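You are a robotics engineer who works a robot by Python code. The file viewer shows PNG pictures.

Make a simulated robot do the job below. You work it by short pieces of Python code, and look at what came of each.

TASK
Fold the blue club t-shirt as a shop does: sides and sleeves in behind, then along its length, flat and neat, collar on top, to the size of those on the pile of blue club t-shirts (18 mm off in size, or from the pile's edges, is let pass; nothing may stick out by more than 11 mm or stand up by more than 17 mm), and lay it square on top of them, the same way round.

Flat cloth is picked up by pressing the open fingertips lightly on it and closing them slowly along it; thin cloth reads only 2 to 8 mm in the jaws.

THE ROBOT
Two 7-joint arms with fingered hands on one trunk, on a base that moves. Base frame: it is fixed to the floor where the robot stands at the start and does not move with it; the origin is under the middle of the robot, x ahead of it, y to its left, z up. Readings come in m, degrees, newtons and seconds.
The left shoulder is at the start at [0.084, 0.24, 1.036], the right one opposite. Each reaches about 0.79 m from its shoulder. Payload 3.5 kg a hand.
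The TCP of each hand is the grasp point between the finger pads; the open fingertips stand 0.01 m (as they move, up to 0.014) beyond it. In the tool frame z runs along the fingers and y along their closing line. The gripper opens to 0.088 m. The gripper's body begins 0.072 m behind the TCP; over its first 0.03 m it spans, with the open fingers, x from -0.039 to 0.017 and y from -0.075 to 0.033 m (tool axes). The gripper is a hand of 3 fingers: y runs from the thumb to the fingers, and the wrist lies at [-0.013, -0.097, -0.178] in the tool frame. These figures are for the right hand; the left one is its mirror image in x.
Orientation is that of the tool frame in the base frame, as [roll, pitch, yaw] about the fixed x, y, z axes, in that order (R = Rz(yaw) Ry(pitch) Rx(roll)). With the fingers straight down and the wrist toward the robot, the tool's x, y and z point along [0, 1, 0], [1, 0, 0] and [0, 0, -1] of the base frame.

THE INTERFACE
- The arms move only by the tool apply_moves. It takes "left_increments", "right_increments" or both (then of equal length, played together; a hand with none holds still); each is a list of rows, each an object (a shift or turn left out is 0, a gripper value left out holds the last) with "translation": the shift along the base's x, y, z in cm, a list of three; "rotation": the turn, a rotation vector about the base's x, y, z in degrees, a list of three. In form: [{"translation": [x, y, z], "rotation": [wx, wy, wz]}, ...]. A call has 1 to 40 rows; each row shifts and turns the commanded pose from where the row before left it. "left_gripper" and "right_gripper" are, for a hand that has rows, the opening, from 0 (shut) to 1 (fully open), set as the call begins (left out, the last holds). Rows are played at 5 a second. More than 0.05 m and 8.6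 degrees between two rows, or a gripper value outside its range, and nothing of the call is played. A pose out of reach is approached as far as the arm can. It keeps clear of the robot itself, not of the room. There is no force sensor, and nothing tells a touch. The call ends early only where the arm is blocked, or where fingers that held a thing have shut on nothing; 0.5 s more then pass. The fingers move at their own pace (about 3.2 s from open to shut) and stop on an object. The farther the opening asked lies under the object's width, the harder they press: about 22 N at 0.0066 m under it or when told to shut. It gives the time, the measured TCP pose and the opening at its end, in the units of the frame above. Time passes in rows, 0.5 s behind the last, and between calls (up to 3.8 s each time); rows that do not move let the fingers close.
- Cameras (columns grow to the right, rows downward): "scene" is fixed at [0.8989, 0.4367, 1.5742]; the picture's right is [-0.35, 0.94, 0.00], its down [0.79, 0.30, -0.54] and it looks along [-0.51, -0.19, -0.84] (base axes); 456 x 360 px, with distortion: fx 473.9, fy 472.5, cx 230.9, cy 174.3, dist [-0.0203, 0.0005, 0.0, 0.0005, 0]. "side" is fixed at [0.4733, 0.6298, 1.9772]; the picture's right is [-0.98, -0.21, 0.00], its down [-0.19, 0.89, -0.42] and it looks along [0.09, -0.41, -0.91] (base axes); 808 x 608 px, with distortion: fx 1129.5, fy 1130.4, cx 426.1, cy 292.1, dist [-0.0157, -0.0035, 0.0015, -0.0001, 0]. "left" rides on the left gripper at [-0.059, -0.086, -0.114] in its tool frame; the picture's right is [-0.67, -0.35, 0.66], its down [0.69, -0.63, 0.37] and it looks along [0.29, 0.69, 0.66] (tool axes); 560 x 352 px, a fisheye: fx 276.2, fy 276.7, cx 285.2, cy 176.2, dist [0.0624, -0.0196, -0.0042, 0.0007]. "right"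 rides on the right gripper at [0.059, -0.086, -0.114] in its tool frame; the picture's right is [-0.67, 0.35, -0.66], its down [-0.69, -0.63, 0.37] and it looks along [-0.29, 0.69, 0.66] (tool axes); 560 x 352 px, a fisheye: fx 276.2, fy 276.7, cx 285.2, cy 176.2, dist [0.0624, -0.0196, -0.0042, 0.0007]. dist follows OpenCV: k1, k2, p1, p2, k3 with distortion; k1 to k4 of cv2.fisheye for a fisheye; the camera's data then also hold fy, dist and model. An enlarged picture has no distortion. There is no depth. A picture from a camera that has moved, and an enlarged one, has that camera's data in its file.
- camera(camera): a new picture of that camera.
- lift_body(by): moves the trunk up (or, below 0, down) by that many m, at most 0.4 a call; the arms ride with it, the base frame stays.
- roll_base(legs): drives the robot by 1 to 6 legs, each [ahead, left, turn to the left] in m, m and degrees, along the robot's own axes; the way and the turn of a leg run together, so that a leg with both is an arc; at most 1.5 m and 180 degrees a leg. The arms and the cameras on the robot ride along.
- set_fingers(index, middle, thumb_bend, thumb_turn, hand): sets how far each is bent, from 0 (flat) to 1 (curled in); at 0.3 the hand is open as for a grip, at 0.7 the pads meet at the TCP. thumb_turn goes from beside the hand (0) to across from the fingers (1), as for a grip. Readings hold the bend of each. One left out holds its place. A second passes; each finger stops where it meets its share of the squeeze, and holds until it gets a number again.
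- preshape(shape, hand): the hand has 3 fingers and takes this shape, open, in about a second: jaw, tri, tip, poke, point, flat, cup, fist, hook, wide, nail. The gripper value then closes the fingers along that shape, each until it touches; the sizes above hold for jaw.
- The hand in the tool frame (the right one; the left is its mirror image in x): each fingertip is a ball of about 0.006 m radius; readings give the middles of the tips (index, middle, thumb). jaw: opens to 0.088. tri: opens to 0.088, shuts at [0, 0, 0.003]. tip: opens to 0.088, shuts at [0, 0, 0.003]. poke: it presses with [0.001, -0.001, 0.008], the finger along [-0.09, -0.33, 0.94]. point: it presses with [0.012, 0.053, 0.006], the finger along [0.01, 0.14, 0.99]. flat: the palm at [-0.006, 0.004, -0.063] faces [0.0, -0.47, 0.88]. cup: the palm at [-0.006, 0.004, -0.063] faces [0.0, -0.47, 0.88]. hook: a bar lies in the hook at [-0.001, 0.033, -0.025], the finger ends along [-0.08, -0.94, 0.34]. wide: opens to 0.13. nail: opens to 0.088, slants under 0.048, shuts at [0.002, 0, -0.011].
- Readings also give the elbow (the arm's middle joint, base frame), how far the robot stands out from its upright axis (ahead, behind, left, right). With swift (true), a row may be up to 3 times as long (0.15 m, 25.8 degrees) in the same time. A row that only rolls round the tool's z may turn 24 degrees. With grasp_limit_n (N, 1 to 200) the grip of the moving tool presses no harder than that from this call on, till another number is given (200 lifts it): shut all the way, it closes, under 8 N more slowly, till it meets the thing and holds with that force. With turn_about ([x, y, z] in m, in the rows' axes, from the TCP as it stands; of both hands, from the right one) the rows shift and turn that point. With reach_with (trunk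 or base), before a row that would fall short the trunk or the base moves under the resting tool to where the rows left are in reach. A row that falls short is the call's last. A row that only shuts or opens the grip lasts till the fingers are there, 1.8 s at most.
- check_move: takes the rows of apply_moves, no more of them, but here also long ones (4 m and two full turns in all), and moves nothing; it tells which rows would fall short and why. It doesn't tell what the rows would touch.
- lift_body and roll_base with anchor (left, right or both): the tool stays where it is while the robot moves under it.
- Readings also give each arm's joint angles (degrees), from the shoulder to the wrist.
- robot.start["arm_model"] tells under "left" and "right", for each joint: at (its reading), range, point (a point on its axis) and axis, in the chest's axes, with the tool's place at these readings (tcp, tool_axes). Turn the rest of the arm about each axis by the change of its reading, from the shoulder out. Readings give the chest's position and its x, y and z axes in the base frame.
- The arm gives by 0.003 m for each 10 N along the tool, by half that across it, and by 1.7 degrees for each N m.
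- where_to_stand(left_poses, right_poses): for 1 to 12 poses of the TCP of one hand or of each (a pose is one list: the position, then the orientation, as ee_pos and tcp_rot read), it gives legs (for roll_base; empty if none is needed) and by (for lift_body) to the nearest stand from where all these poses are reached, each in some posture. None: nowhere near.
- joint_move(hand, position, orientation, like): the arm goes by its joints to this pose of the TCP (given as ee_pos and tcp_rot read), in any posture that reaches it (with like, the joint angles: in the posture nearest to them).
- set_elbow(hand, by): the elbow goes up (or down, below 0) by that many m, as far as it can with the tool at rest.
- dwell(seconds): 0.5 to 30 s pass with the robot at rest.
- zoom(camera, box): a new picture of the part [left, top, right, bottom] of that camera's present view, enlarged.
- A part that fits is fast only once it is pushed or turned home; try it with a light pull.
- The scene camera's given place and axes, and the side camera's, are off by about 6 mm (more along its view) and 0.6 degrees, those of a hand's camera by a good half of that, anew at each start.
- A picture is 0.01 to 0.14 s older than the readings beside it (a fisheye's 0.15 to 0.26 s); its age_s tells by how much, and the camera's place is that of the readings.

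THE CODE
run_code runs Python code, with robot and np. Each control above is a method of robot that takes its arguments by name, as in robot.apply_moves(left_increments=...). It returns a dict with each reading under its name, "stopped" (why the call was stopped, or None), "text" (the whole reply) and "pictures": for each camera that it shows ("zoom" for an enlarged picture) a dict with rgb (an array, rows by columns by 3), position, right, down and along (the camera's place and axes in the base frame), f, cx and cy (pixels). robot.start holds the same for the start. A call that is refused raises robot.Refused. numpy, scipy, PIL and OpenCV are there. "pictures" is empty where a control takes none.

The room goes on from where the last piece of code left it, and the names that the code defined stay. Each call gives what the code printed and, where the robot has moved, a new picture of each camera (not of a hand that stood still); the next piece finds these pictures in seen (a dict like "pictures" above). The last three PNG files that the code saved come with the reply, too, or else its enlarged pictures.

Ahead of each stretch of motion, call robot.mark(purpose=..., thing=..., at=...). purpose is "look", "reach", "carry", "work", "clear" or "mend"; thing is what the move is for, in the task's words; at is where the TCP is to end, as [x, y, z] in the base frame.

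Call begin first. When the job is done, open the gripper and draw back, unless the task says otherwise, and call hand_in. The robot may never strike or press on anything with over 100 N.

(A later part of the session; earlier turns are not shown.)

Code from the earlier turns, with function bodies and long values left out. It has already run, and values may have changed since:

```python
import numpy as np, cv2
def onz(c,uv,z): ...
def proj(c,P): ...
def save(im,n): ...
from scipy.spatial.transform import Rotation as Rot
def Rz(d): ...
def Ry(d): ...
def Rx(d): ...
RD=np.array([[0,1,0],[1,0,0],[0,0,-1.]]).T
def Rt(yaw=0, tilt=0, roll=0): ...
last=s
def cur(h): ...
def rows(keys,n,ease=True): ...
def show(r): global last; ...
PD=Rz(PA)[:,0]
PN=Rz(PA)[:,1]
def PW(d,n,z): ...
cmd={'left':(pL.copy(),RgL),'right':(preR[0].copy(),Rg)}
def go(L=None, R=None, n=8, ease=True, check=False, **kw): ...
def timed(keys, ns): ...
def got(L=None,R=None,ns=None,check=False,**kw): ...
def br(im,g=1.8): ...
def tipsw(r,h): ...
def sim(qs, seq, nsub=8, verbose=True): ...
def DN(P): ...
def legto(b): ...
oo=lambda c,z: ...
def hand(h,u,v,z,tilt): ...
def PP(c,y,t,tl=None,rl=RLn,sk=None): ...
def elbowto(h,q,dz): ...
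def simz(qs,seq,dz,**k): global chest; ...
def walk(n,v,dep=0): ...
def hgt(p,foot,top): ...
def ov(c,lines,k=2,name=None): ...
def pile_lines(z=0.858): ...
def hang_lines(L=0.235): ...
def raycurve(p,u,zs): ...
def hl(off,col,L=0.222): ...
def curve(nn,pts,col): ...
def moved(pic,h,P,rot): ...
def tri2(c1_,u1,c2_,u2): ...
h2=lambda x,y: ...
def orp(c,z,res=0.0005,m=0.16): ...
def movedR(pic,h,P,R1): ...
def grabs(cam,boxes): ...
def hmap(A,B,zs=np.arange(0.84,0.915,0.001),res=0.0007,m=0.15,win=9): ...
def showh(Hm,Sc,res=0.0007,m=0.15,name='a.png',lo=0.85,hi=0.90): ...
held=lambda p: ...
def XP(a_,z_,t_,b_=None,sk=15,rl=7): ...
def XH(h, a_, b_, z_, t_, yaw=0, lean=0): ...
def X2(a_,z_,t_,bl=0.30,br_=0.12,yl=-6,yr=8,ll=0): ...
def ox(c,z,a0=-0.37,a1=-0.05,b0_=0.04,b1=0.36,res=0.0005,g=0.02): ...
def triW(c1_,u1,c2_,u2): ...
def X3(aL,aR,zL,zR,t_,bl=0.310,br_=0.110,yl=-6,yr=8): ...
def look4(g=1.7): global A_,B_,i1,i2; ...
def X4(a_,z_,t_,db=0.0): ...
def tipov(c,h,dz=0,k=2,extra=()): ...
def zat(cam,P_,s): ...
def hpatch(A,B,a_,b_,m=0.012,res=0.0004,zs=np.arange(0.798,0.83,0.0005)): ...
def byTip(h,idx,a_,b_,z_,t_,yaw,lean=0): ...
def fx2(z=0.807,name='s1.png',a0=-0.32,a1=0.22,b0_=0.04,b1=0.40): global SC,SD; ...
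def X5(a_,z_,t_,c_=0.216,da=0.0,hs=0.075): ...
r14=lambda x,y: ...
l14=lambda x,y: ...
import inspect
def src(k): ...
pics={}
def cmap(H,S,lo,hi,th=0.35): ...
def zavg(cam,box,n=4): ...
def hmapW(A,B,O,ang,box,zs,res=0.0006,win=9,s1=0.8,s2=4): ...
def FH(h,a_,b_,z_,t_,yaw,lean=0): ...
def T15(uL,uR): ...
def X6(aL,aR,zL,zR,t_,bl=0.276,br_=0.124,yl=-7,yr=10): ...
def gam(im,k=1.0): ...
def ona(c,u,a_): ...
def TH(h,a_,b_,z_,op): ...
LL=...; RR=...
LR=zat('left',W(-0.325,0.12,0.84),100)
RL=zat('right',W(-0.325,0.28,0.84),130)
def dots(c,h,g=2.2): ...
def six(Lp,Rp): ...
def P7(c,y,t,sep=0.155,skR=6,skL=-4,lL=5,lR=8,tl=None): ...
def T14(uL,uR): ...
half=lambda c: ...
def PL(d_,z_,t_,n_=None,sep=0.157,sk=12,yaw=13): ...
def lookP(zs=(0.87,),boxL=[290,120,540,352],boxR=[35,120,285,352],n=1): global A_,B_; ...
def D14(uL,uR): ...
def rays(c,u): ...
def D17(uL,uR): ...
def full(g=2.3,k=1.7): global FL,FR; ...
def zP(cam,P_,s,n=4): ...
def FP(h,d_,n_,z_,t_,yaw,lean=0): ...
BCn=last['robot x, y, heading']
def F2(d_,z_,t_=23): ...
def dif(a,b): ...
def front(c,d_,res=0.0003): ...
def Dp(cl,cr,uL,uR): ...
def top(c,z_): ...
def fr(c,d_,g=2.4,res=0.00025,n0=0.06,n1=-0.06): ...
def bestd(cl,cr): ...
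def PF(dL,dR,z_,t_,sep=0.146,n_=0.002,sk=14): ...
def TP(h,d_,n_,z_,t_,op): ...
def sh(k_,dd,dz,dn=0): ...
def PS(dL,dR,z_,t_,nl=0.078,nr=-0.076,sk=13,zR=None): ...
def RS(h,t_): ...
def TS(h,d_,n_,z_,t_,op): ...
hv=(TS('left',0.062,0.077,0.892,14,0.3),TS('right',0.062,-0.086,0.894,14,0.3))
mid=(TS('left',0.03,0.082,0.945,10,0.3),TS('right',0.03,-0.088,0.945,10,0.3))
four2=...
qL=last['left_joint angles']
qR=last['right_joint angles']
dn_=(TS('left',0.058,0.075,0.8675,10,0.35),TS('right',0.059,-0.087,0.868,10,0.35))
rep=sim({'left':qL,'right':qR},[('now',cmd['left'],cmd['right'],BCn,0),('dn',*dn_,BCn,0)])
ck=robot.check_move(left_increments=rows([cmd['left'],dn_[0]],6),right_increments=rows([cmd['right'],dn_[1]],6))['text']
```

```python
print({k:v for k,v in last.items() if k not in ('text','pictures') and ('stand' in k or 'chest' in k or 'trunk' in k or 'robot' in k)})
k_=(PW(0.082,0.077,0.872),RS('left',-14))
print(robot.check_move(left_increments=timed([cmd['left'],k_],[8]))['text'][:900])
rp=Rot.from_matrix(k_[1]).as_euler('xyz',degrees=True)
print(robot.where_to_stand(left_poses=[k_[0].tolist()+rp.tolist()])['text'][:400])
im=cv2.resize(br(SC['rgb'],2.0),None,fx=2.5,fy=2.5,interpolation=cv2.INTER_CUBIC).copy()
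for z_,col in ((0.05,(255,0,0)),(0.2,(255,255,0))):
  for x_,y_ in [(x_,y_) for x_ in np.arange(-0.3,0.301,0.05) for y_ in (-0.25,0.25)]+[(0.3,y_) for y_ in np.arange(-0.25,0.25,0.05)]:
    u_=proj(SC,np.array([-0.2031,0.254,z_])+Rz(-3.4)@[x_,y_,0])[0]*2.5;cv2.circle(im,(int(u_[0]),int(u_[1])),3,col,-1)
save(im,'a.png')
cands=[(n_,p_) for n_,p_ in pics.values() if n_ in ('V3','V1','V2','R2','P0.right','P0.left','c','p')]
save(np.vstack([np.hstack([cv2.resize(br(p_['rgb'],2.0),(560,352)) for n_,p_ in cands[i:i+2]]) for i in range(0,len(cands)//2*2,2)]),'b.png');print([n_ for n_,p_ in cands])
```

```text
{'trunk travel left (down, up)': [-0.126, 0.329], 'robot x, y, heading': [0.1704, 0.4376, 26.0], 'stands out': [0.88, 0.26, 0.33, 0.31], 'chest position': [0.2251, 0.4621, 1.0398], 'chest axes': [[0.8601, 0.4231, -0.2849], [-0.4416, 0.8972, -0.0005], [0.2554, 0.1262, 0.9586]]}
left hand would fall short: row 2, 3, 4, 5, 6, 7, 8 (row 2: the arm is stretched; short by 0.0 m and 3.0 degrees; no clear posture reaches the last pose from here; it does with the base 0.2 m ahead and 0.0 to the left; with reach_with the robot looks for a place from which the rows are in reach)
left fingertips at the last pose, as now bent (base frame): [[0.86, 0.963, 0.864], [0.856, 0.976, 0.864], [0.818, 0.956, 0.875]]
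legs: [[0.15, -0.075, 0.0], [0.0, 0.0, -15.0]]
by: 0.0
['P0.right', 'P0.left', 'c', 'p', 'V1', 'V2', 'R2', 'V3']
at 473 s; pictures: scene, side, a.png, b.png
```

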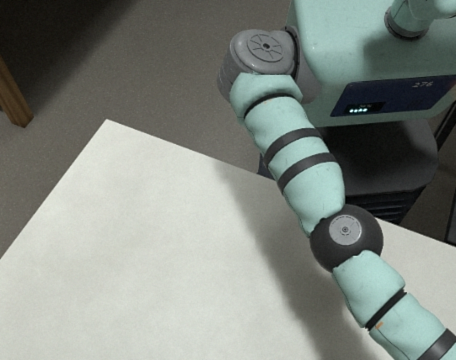

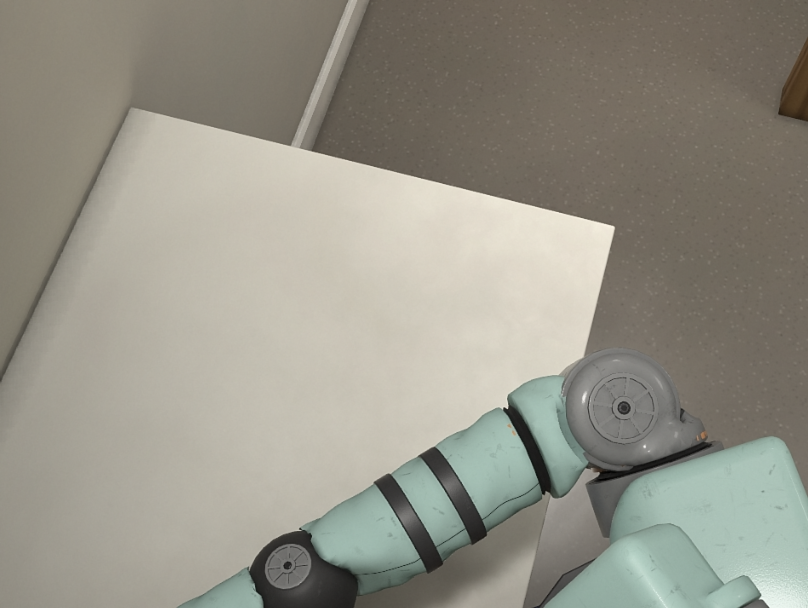

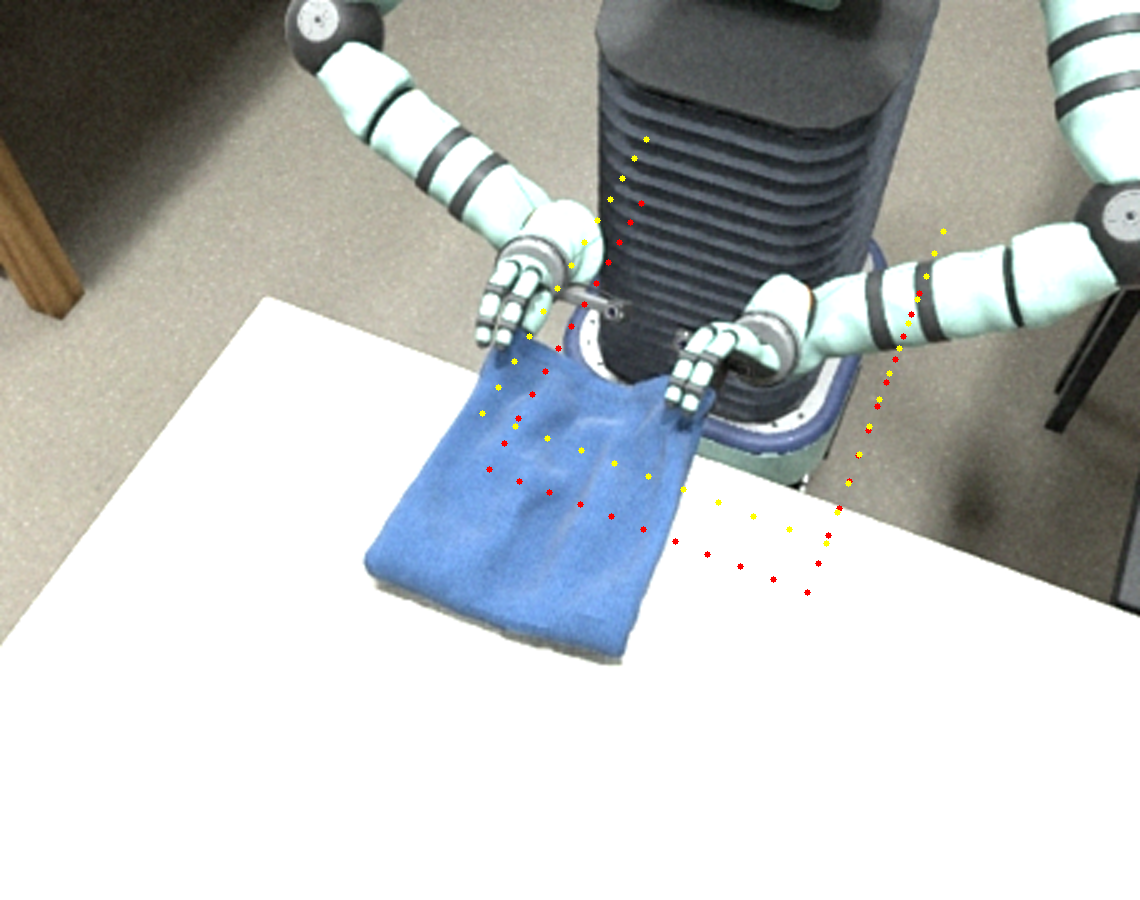

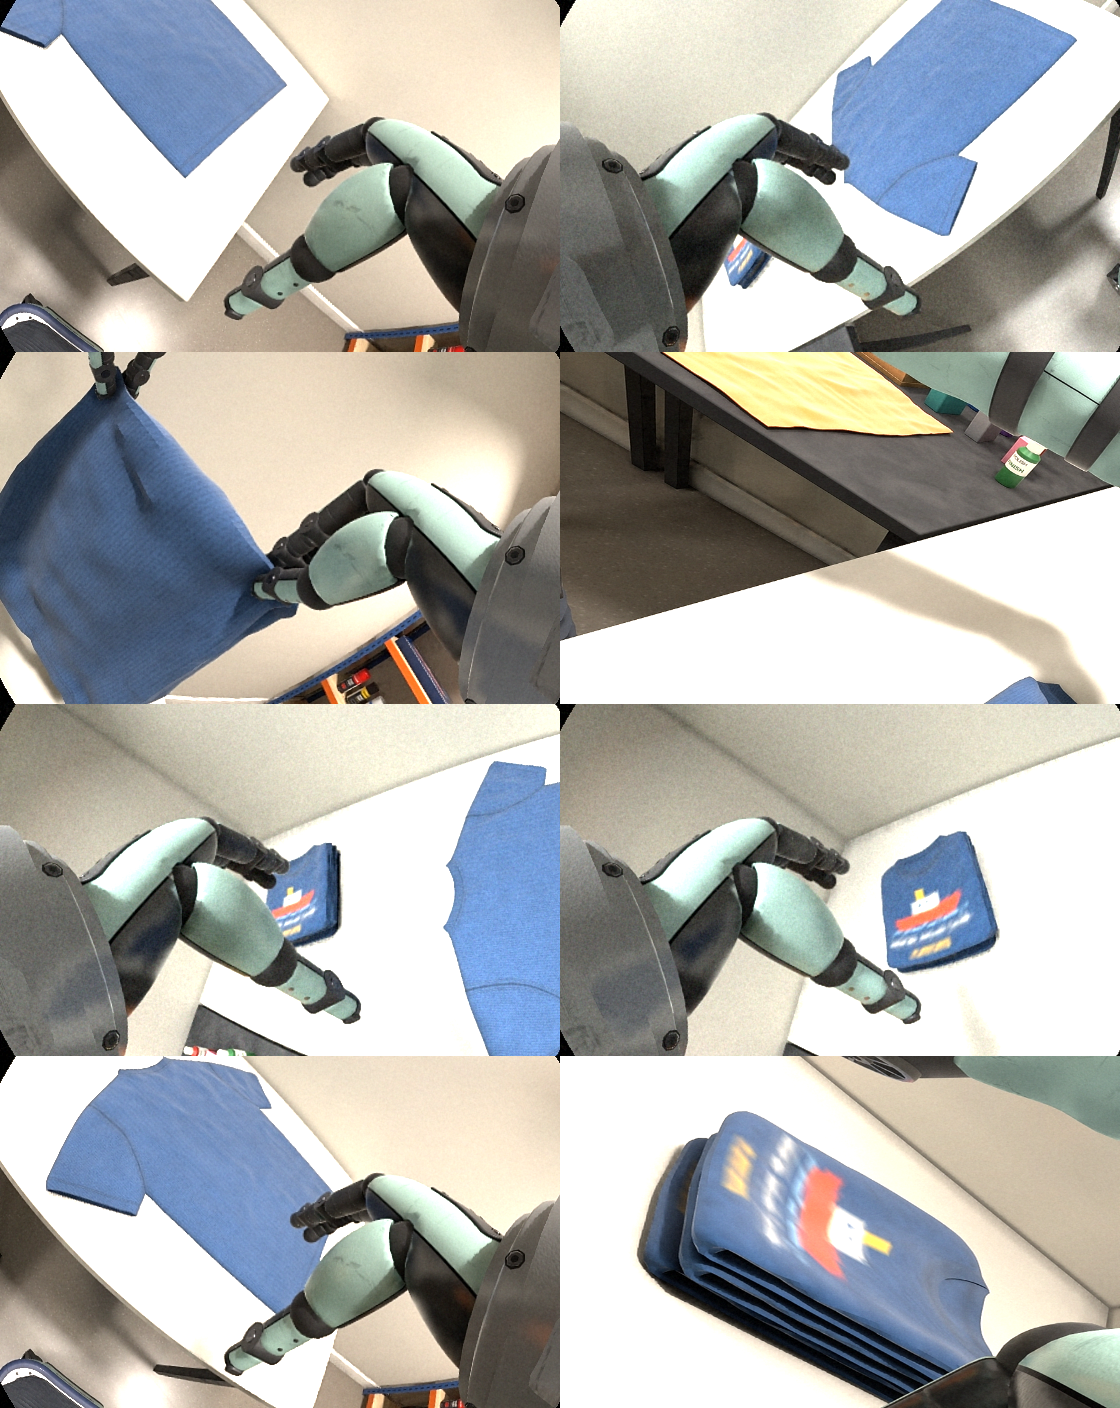

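```python
qL=last['left_joint angles'];qR=last['right_joint angles']
def TF(d_,n_,z_,t_,op,yaw=0):
    # left hand, by the middle of the two fingertips
    R_=Rz(13+yaw)@Ry(-t_)@Rx(-1)@RD;y_=0.006+0.043*op
    return (PW(d_,n_,z_)-R_@np.array([0.002,y_,0.003]),R_)
upL=(cmd['left'][0]+[0,0,0.034]-0.004*PD,cmd['left'][1]);upR=(cmd['right'][0]+[0,0,0.034]-0.004*PD,cmd['right'][1])
for hd in (2,-4):
  for vy,vp in ((38,(0.745,0.66,0.965)),):
    B7=(0.1704,0.4376,hd);vR=(np.array(vp),Rt(vy,14))
    seq=[('now',cmd['left'],cmd['right'],BCn,0),('up',upL,upR,BCn,0),('view',upL,vR,BCn,0),('turn',upL,vR,B7,0),('dn',TF(0.102,0.077,0.862,-20,0.35),vR,B7,0),('cl',TF(0.083,0.077,0.864,-20,0.03),vR,B7,0),('pull',TF(0.112,0.077,0.885,-14,0.03),vR,B7,0)]
    print(hd);rep=sim({'left':qL,'right':qR},seq)
    cpos=vR[0]+vR[1]@[0.059,-0.086,-0.114];v_=vR[1].T@(PW(0.09,0.078,0.87)-cpos);v_/=np.linalg.norm(v_)
    print('cam',DN(cpos),'x,y,z in cam',v_@[-0.67,0.35,-0.66],v_@[-0.69,-0.63,0.37],v_@[-0.29,0.69,0.66])
```

```text
2
now       gap 28 l [104, 29, -85, 21, 111, -46, 16] e0 m19 el[0.44, 0.85, 1.04] zmin1.04 | r [104, 10, -59, 22, 66, -57, 58] e0 m20 el[0.6, 0.49, 1.03] zmin1.03
up        gap 28 l [107, 34, -86, 28, 110, -48, 21] e0 m20 el[0.43, 0.86, 1.07] zmin1.05 | r [106, 13, -58, 28, 67, -62, 61] e0 m21 el[0.61, 0.48, 1.04] zmin1.03
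view      gap 48 l [107, 34, -86, 28, 110, -48, 21] e0 m26 el[0.43, 0.86, 1.07] zmin1.07 | r [95, 51, -56, 108, 77, -96, 93] e0 m36 el[0.68, 0.29, 1.05] zmin1.03
turn      gap 161 l [104, 87, -99, 75, 94, -41, 47] e0 m38 el[0.42, 0.94, 1.12] zmin1.08 | r [106, 14, -60, 76, 71, -81, 73] e0 m37 el[0.59, 0.29, 1.05] zmin1.05
dn        gap 102 l [99, 51, -90, 6, 139, -88, 13] e13 m4 el[0.55, 0.81, 1.05] zmin1.05 | r [106, 14, -60, 76, 71, -81, 73] e0 m37 el[0.59, 0.29, 1.05] zmin1.05
cl        gap 102 l [99, 51, -91, 6, 140, -88, 13] e12 m4 el[0.55, 0.81, 1.05] zmin1.05 | r [106, 14, -60, 76, 71, -81, 73] e0 m37 el[0.59, 0.29, 1.05] zmin1.05
pull      gap 102 l [101, 51, -92, 6, 139, -82, 10] e15 m4 el[0.55, 0.81, 1.06] zmin1.05 | r [106, 14, -60, 76, 71, -81, 73] e0 m37 el[0.59, 0.29, 1.05] zmin1.05
cam [[-0.2035 -0.1889  1.0548]] x,y,z in cam -0.3308425219876657 -0.4214877098892779 0.8395234129780516
-4
now       gap 28 l [104, 29, -85, 21, 111, -46, 16] e0 m19 el[0.44, 0.85, 1.04] zmin1.04 | r [104, 10, -59, 22, 66, -57, 58] e0 m20 el[0.6, 0.49, 1.03] zmin1.03
up        gap 28 l [107, 34, -86, 28, 110, -48, 21] e0 m20 el[0.43, 0.86, 1.07] zmin1.05 | r [106, 13, -58, 28, 67, -62, 61] e0 m21 el[0.61, 0.48, 1.04] zmin1.03
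view      gap 48 l [107, 34, -86, 28, 110, -48, 21] e0 m26 el[0.43, 0.86, 1.07] zmin1.07 | r [95, 51, -56, 108, 77, -96, 93] e0 m36 el[0.68, 0.29, 1.05] zmin1.03
turn      gap 161 l [103, 98, -100, 80, 94, -40, 46] e0 m40 el[0.43, 0.93, 1.12] zmin1.08 | r [110, 5, -59, 66, 71, -75, 66] e0 m28 el[0.56, 0.3, 1.06] zmin1.05
dn        gap 123 l [98, 67, -95, 23, 141, -84, 17] e0 m21 el[0.55, 0.84, 1.07] zmin1.07 | r [110, 5, -59, 66, 71, -75, 66] e0 m28 el[0.56, 0.3, 1.06] zmin1.06
cl        gap 126 l [98, 71, -96, 31, 139, -81, 20] e0 m22 el[0.54, 0.86, 1.08] zmin1.07 | r [110, 5, -59, 66, 71, -75, 66] e0 m28 el[0.56, 0.3, 1.06] zmin1.06
pull      gap 111 l [99, 64, -94, 17, 140, -80, 12] e0 m15 el[0.56, 0.83, 1.07] zmin1.07 | r [110, 5, -59, 66, 71, -75, 66] e0 m28 el[0.56, 0.3, 1.06] zmin1.06
cam [[-0.2035 -0.1889  1.0548]] x,y,z in cam -0.3308425219876657 -0.4214877098892779 0.8395234129780516
at 473 s; pictures: none, as the robot has not moved
```

```python
import inspect
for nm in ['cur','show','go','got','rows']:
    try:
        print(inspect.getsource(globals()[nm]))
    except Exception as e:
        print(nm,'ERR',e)
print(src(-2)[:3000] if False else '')
print(last['text'][:1500])
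four2();full()
```

```text
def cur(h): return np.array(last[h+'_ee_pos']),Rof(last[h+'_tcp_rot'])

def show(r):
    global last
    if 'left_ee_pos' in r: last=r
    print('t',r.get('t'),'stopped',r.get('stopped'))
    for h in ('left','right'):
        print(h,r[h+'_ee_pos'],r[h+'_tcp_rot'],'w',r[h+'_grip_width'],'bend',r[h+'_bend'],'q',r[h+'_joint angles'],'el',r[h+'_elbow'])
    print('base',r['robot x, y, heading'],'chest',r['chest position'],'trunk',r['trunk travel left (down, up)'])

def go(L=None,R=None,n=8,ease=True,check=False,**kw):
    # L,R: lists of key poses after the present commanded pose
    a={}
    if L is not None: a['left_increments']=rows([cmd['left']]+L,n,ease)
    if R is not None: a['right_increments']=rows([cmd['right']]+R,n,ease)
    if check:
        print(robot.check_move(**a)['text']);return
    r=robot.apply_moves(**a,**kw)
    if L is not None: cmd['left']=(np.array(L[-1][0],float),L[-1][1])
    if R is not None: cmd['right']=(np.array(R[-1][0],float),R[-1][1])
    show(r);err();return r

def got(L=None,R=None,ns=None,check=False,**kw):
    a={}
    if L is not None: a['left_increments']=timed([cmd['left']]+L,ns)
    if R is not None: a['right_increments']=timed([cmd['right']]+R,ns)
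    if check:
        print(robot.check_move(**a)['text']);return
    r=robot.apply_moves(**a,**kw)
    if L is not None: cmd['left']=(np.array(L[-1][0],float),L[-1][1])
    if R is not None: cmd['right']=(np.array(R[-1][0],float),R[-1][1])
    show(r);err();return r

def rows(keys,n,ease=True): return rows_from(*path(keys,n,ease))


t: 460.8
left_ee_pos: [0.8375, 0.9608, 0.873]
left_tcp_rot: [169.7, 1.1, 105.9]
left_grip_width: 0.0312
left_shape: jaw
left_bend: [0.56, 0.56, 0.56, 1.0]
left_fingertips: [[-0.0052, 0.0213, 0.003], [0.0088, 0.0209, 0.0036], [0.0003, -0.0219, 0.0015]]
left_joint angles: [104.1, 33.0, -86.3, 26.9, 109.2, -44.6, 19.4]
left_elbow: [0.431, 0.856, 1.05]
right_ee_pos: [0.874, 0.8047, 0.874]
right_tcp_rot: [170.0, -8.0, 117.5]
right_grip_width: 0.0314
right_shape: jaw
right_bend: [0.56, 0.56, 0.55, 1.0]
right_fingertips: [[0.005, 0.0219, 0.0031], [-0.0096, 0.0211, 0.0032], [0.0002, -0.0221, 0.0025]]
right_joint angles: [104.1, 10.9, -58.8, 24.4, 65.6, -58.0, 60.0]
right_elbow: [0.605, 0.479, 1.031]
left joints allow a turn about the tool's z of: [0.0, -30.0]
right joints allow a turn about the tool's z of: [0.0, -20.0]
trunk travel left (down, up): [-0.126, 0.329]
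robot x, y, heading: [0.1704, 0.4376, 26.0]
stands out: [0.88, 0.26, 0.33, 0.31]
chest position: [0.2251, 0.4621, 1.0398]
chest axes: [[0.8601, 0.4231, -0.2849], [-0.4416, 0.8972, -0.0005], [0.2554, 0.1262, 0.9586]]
at 479 s; pictures: a.png, c.png
```

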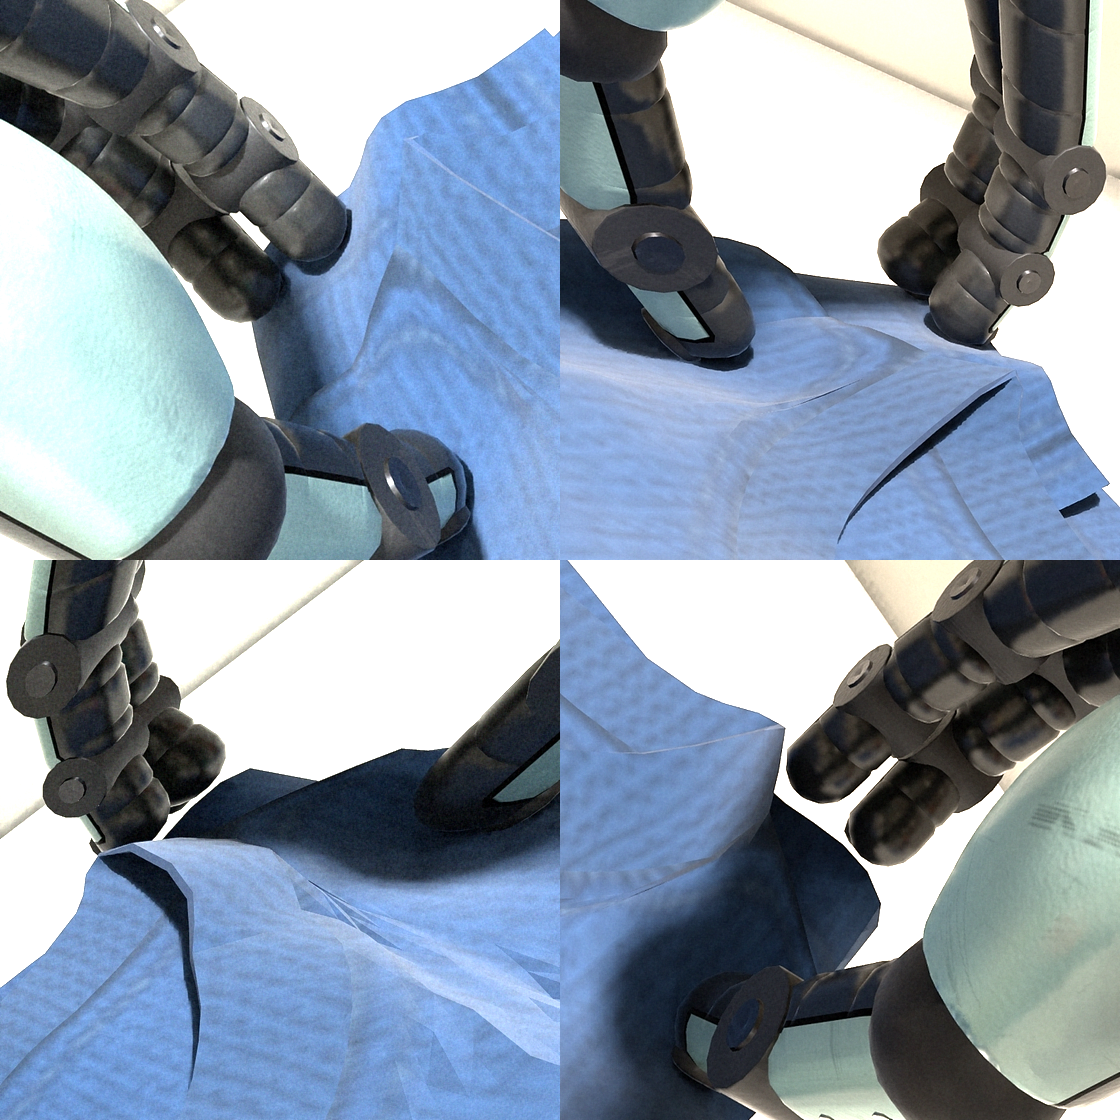

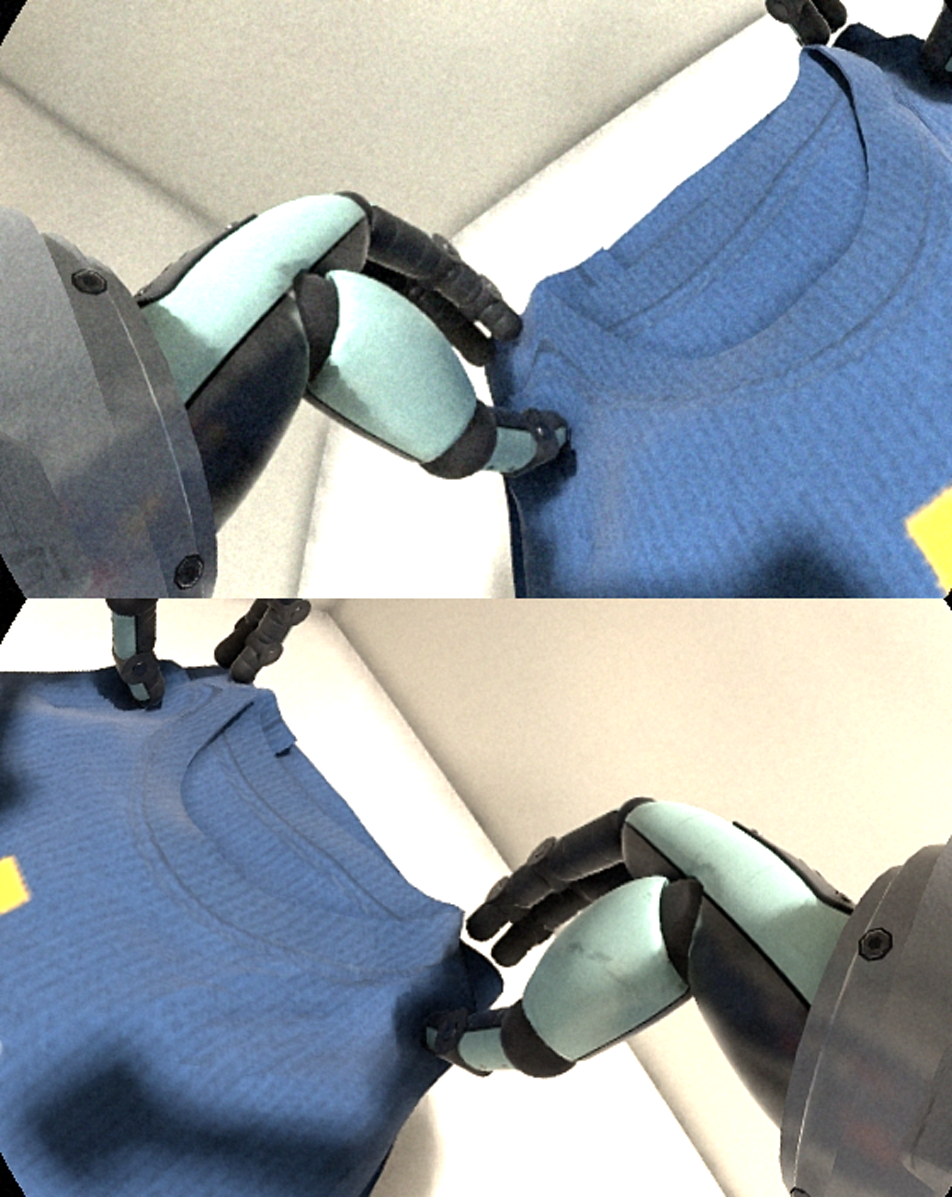

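```python
robot.mark(purpose='mend',thing='left shoulder of the blue club t-shirt',at=[float(x) for x in upL[0]])
r=got(L=[upL,upL],R=[upR,vR],ns=[4,10])
pl=PW(0.09,0.078,0.872)
LL=zP('left',pl,130,3);RL=zP('right',pl,80,3)
save(np.hstack([br(LL['rgb'],1.35),br(RL['rgb'],1.35)]),'a.png');full()
```

```text
t 482.7 stopped None
left [0.8326, 0.959, 0.9077] [169.7, 1.1, 106.0] w 0.0312 bend [0.56, 0.56, 0.56, 1.0] q [108.3, 36.9, -91.1, 32.8, 111.9, -46.4, 23.7] el [0.422, 0.867, 1.076]
right [0.7446, 0.6597, 0.9653] [166.2, 0.0, 127.9] w 0.0315 bend [0.56, 0.56, 0.55, 1.0] q [95.4, 49.9, -55.7, 107.7, 77.4, -97.9, 94.5] el [0.682, 0.287, 1.049]
base [0.1704, 0.4376, 26.0] chest [0.225, 0.4617, 1.0398] trunk [-0.126, 0.329]
  left ab [0.0813 0.921  0.9077] meas-cmd mm [-0.6 -0.1  0.1] rot [-0.  -0.3  0.2] tips z [0.9087 0.9077 0.9023]
  right ab [0.0102 0.6172 0.9653] meas-cmd mm [-0.4 -0.3  0.3] rot [-0.1  0.2 -0.1] tips z [0.9675 0.9672 0.9576]
at 483 s; pictures: scene, right, left, side, a.png, c.png
```

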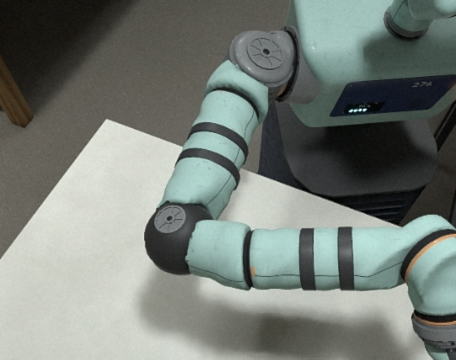

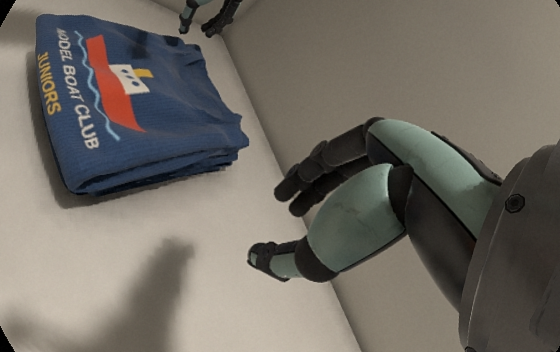

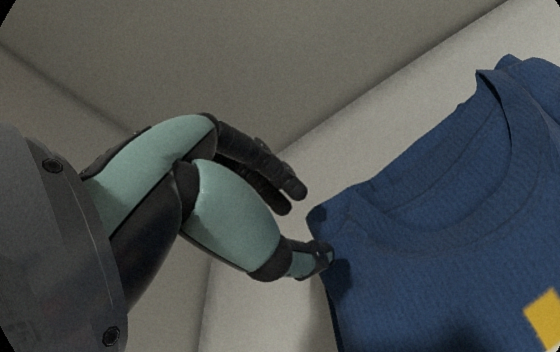

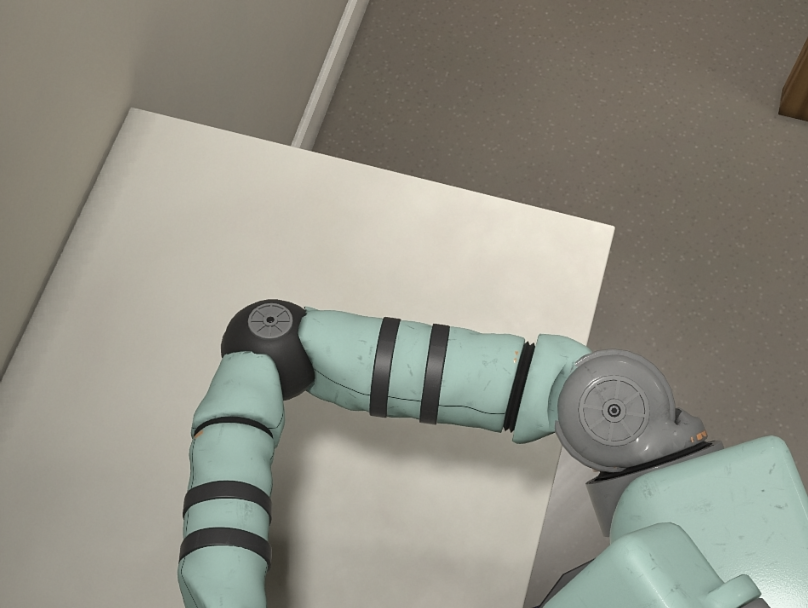

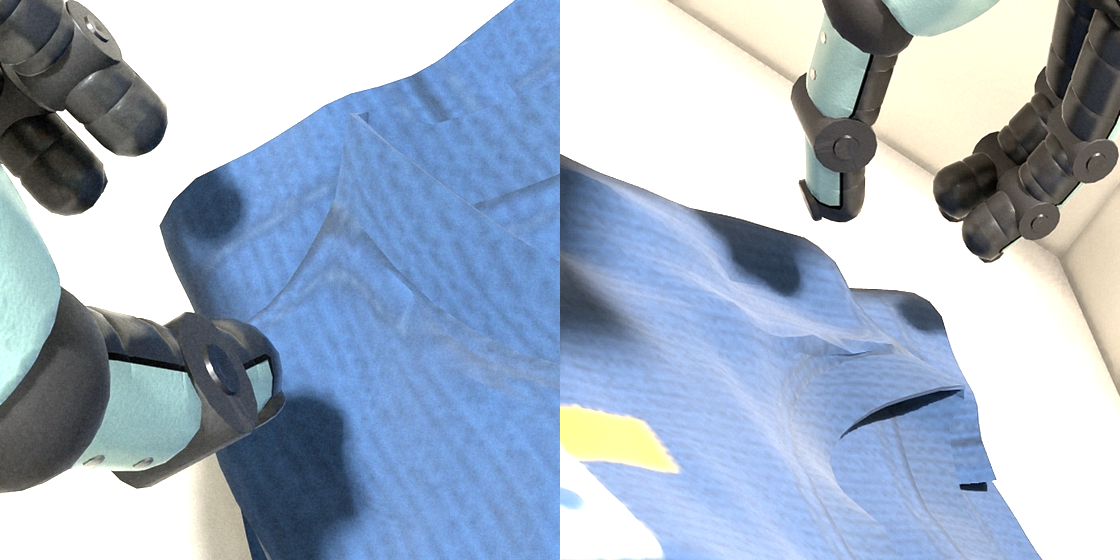

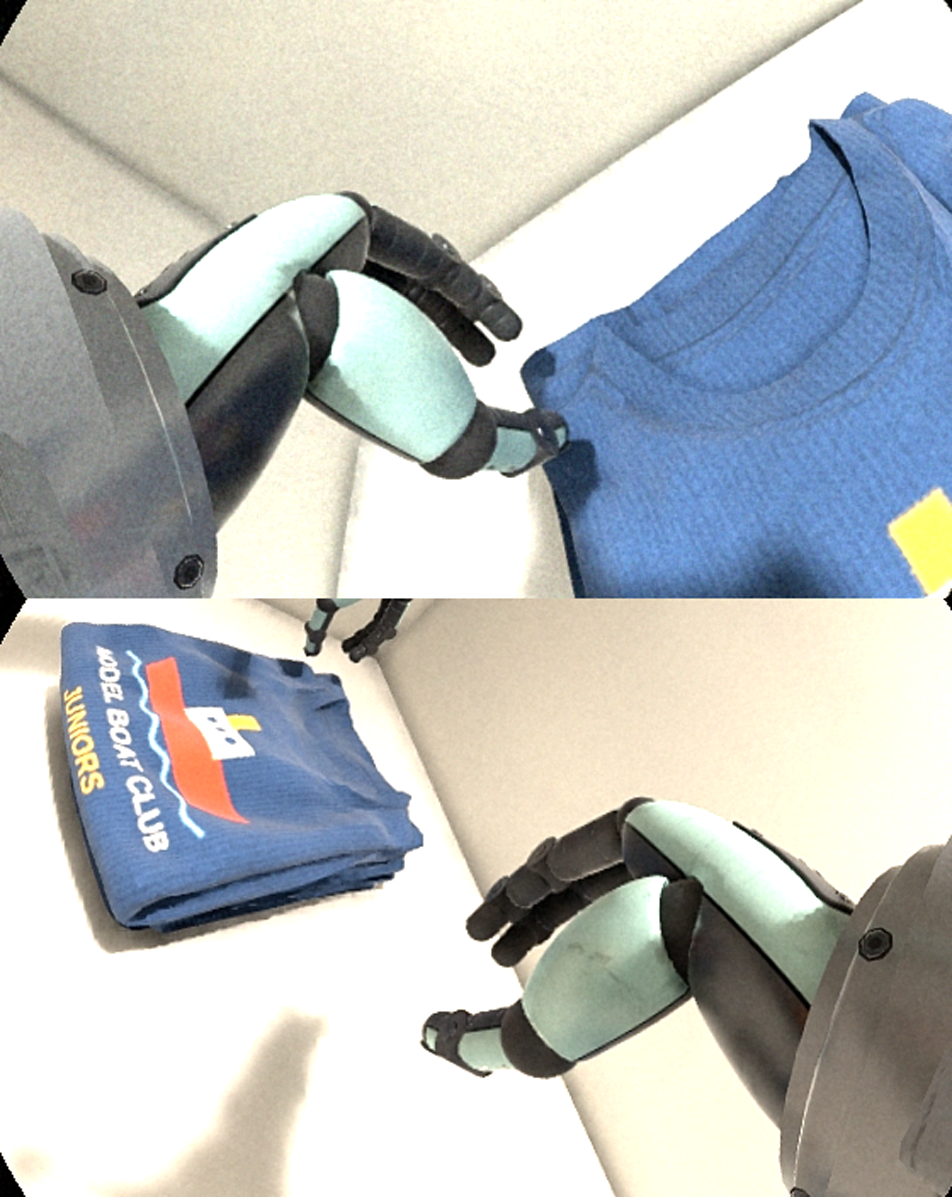

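```python
S1=zavg('right',[20,0,260,240],4);S2=zavg('right',[160,100,260,200],4)
save(cv2.resize(np.hstack([br(S1['rgb'],1.3),br(S2['rgb'],1.6)]),None,fx=1.5,fy=1.5,interpolation=cv2.INTER_CUBIC),'a.png')
for nm,u1,u2 in [('L neck root',(340,215),(332,345)),('L tip',(354,114),(402,390)),('flap corner',(455,120),(430,487))]: print(nm,tri2(LL,u1,RL,u2))
```

```text
L neck root (array([0.0837, 0.0613, 0.8769]), np.float64(0.3))
L tip (array([0.0996, 0.0508, 0.8771]), np.float64(2.1))
flap corner (array([0.1099, 0.0388, 0.8568]), np.float64(13.5))
at 483 s; pictures: a.png
```

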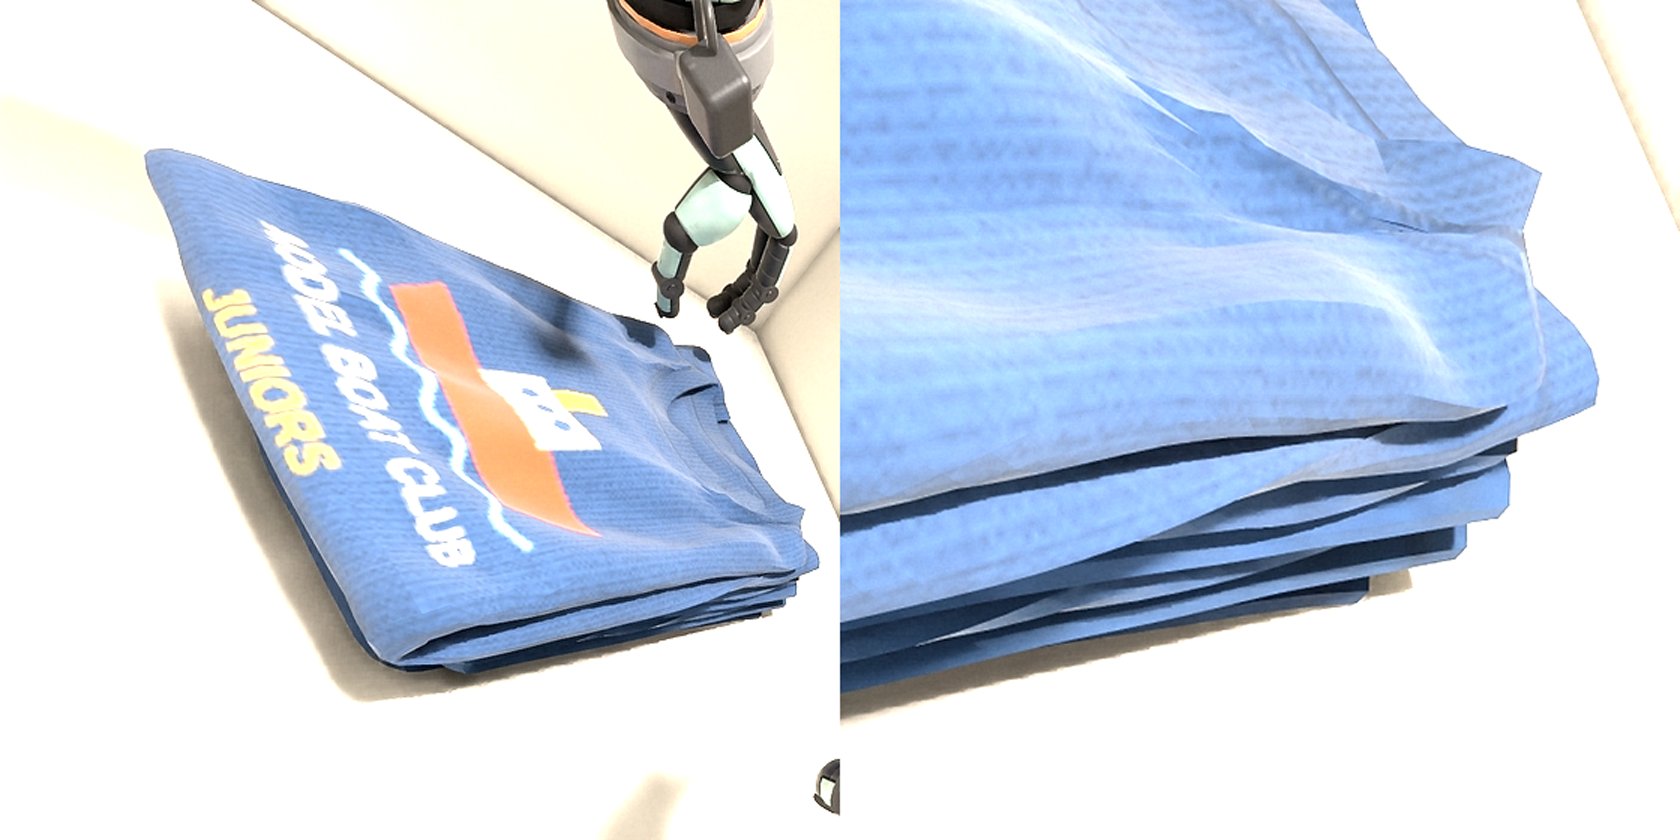

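```python
robot.mark(purpose='mend',thing='left shoulder of the blue club t-shirt',at=[float(x) for x in upL[0]])
r=robot.roll_base(legs=[[0,0,-30]],anchor='both');show(r);print(r['text'][:300])
for h in ('left','right'): cmd[h]=cur(h)
print(DN(cmd['left'][0]))
```

```text
t 487.6 stopped None
left [0.8357, 0.9524, 0.9071] [170.0, 1.0, 105.6] w 0.0312 bend [0.56, 0.56, 0.56, 1.0] q [106.1, 99.0, -102.5, 81.3, 93.6, -40.2, 46.7] el [0.423, 0.927, 1.123]
right [0.7475, 0.6552, 0.9653] [166.4, -0.1, 127.3] w 0.0315 bend [0.56, 0.56, 0.55, 1.0] q [110.9, 4.6, -58.4, 65.3, 71.2, -76.6, 66.3] el [0.557, 0.293, 1.056]
base [0.1704, 0.4303, -4.4] chest [0.2306, 0.4332, 1.0386] trunk [-0.125, 0.329]
t: 487.6
left_ee_pos: [0.8357, 0.9524, 0.9071]
left_tcp_rot: [170.0, 1.0, 105.6]
left_grip_width: 0.0312
left_shape: jaw
left_bend: [0.56, 0.56, 0.56, 1.0]
left_fingertips: [[-0.0052, 0.0213, 0.003], [0.0088, 0.0209, 0.0036], [0.0003, -0.0219, 0.0015]]
left_joint angles: [106.1, 99.0, -102.5, 81.3, 
[[0.0762 0.069  0.9071]]
at 488 s; pictures: scene, right, left, side
```

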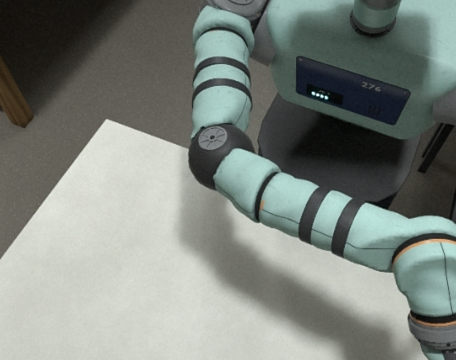

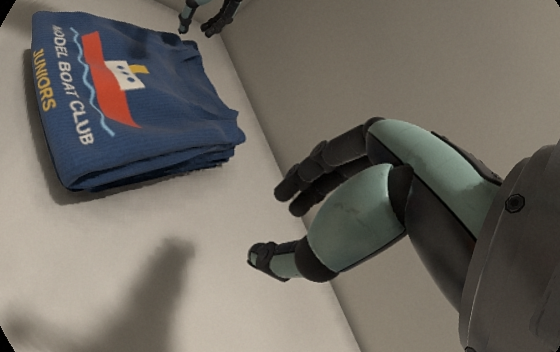

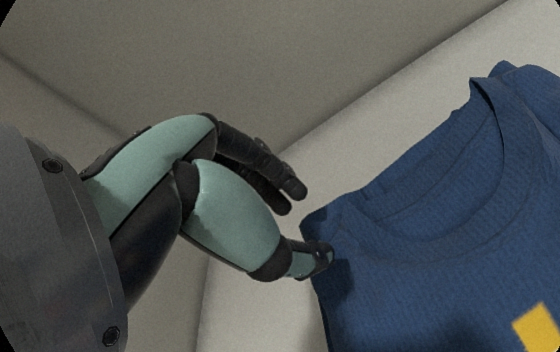

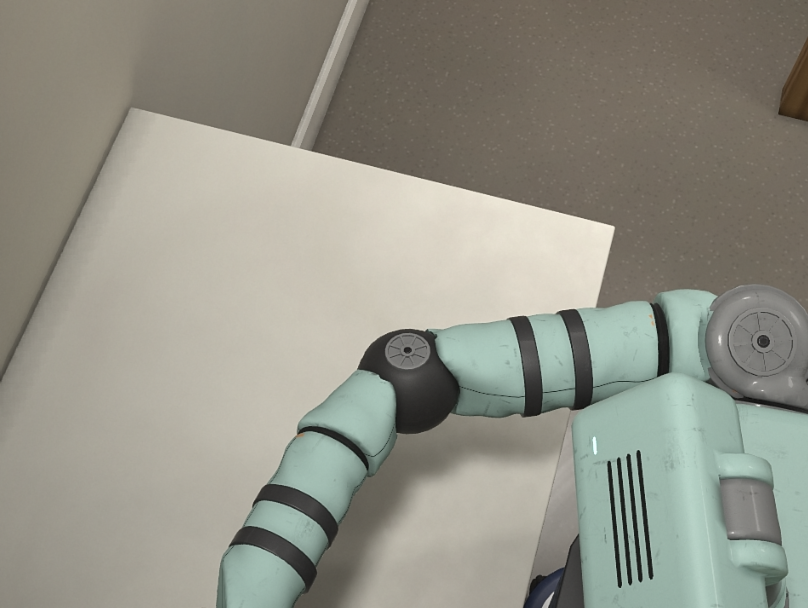

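```python
BCn=tuple(last['robot x, y, heading'])
LL0,RL0=LL,RL
LL=zP('left',pl,130,3);RL=zP('right',pl,80,3)
save(np.hstack([br(LL['rgb'],1.35),br(RL['rgb'],1.35)]),'a.png')
for nm,P_ in (('root',PW(0.0837,0.0613,0.8769)),('tip',PW(0.0996,0.0508,0.8771))): print(nm,proj(LL,P_),proj(RL,P_))
ks=[TF(0.104,0.077,0.89,-20,0.35),TF(0.102,0.077,0.862,-20,0.35),TF(0.083,0.077,0.864,-20,0.03),TF(0.112,0.077,0.885,-14,0.03)]
got(L=ks,ns=[8,4,4,5],check=True)
rep=sim({'left':last['left_joint angles'],'right':last['right_joint angles']},[('now',cmd['left'],cmd['right'],BCn,0)]+[(str(i),k,cmd['right'],BCn,0) for i,k in enumerate(ks)])
```

```text
root [[338.5513 218.0302]] [[336.7595 346.334 ]]
tip [[352.0526 108.7612]] [[401.7003 390.4908]]
every row is in reach
left fingertips at the last pose, as now bent (base frame): [[0.887, 0.963, 0.882], [0.883, 0.977, 0.882], [0.845, 0.959, 0.893]]
now       gap 159 l [105, 98, -103, 80, 95, -39, 45] e0 m44 el[0.43, 0.92, 1.12] zmin1.12 | r [110, 4, -59, 63, 71, -75, 65] e0 m27 el[0.56, 0.3, 1.06] zmin1.06
0         gap 105 l [100, 64, -96, 13, 145, -90, 14] e4 m11 el[0.56, 0.82, 1.08] zmin1.08 | r [110, 4, -59, 63, 71, -75, 65] e0 m27 el[0.56, 0.3, 1.06] zmin1.06
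1         gap 100 l [97, 62, -95, 11, 145, -88, 12] e3 m9 el[0.56, 0.82, 1.06] zmin1.06 | r [110, 4, -59, 63, 71, -75, 65] e0 m27 el[0.56, 0.3, 1.06] zmin1.06
2         gap 101 l [98, 70, -98, 27, 142, -82, 17] e1 m10 el[0.54, 0.85, 1.08] zmin1.06 | r [110, 4, -59, 63, 71, -75, 65] e0 m27 el[0.56, 0.3, 1.06] zmin1.06
3         gap 100 l [98, 63, -95, 11, 143, -82, 9] e2 m9 el[0.56, 0.82, 1.07] zmin1.07 | r [110, 4, -59, 63, 71, -75, 65] e0 m27 el[0.56, 0.3, 1.06] zmin1.06
at 488 s; pictures: scene, side, a.png
```

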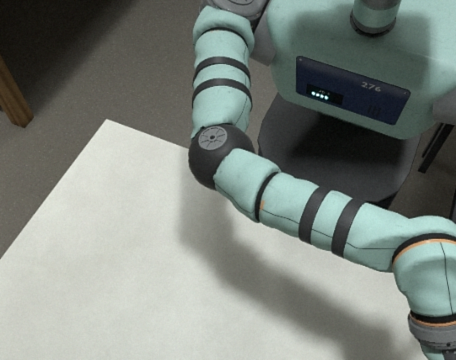

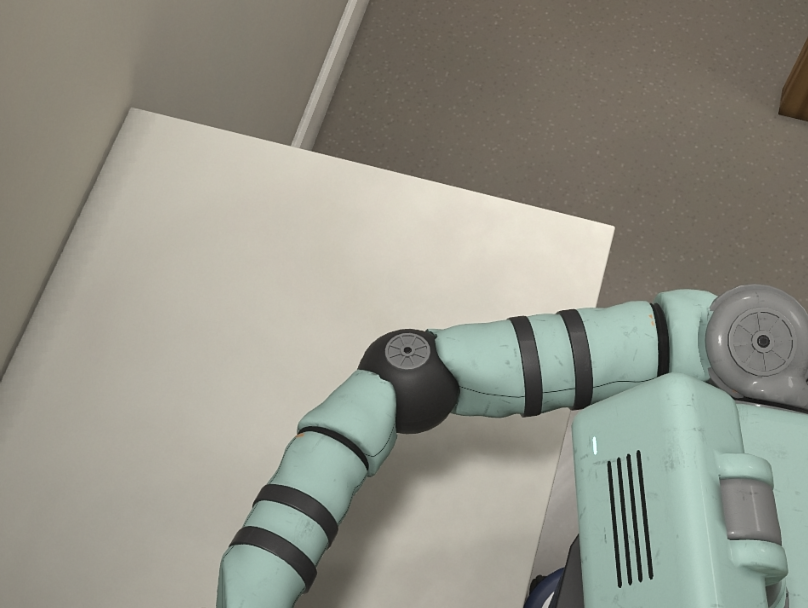

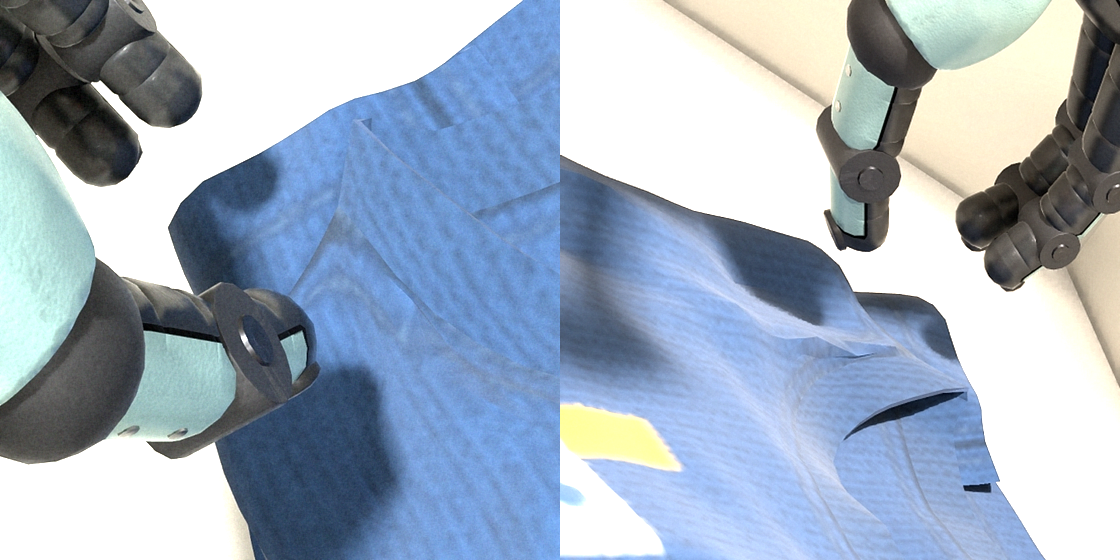

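```python
def onN(c_,u_,n_):
    o=np.array(c_['position']);dv=onz(c_,np.array([u_],float),o[2]-1)[0]-o
    o_=DN(o)[0];d_=np.array([dv@PD,dv@PN,dv[2]]);t_=(n_-o_[1])/d_[1];return np.round(o_+t_*d_,4)
print('cam R',DN(RL['position']),'cam L',DN(LL['position']))
for u_ in [(140,210),(250,240),(280,265),(298,292),(345,293),(375,305),(390,335)]:
    print(u_,[onN(RL,u_,n_).tolist() for n_ in (0.08,0.095)])
for u_ in [(168,228),(178,205),(205,180),(240,250),(335,185),(295,290),(345,215)]:
    print(u_,[np.round(DN(onz(LL,np.array([u_],float),z_))[0],4).tolist() for z_ in (0.86,0.87)])
Z1=zP('right',pl,50,6);Z2=zP('left',PW(0.1,0.08,0.87),70,6)
save(cv2.resize(np.hstack([br(Z2['rgb'],1.6),br(Z1['rgb'],1.35)]),None,fx=1.4,fy=1.4,interpolation=cv2.INTER_CUBIC),'a.png')
```

```text
cam R [[-0.2011 -0.1941  1.0531]] cam L [[-0.0247  0.0133  1.0037]]
(140, 210) [[0.0336, 0.08, 0.8826], [0.0465, 0.095, 0.8733]]
(250, 240) [[0.0624, 0.08, 0.8854], [0.0768, 0.095, 0.8762]]
(280, 265) [[0.0737, 0.08, 0.8818], [0.0888, 0.095, 0.8724]]
(298, 292) [[0.0831, 0.08, 0.8762], [0.0986, 0.095, 0.8665]]
(345, 293) [[0.0961, 0.08, 0.8806], [0.1124, 0.095, 0.8712]]
(375, 305) [[0.1072, 0.08, 0.8803], [0.1241, 0.095, 0.8709]]
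(390, 335) [[0.1183, 0.08, 0.8729], [0.1357, 0.095, 0.8631]]
(168, 228) [[0.1234, 0.1018, 0.86], [0.1131, 0.0956, 0.87]]
(178, 205) [[0.1266, 0.0978, 0.86], [0.1161, 0.092, 0.87]]
(205, 180) [[0.1271, 0.09, 0.86], [0.1166, 0.0846, 0.87]]
(240, 250) [[0.1067, 0.0881, 0.86], [0.0975, 0.0829, 0.87]]
(335, 185) [[0.1045, 0.0655, 0.86], [0.0955, 0.0619, 0.87]]
(295, 290) [[0.0916, 0.0808, 0.86], [0.0835, 0.0761, 0.87]]
(345, 215) [[0.0978, 0.0664, 0.86], [0.0892, 0.0627, 0.87]]
at 488 s; pictures: a.png
```

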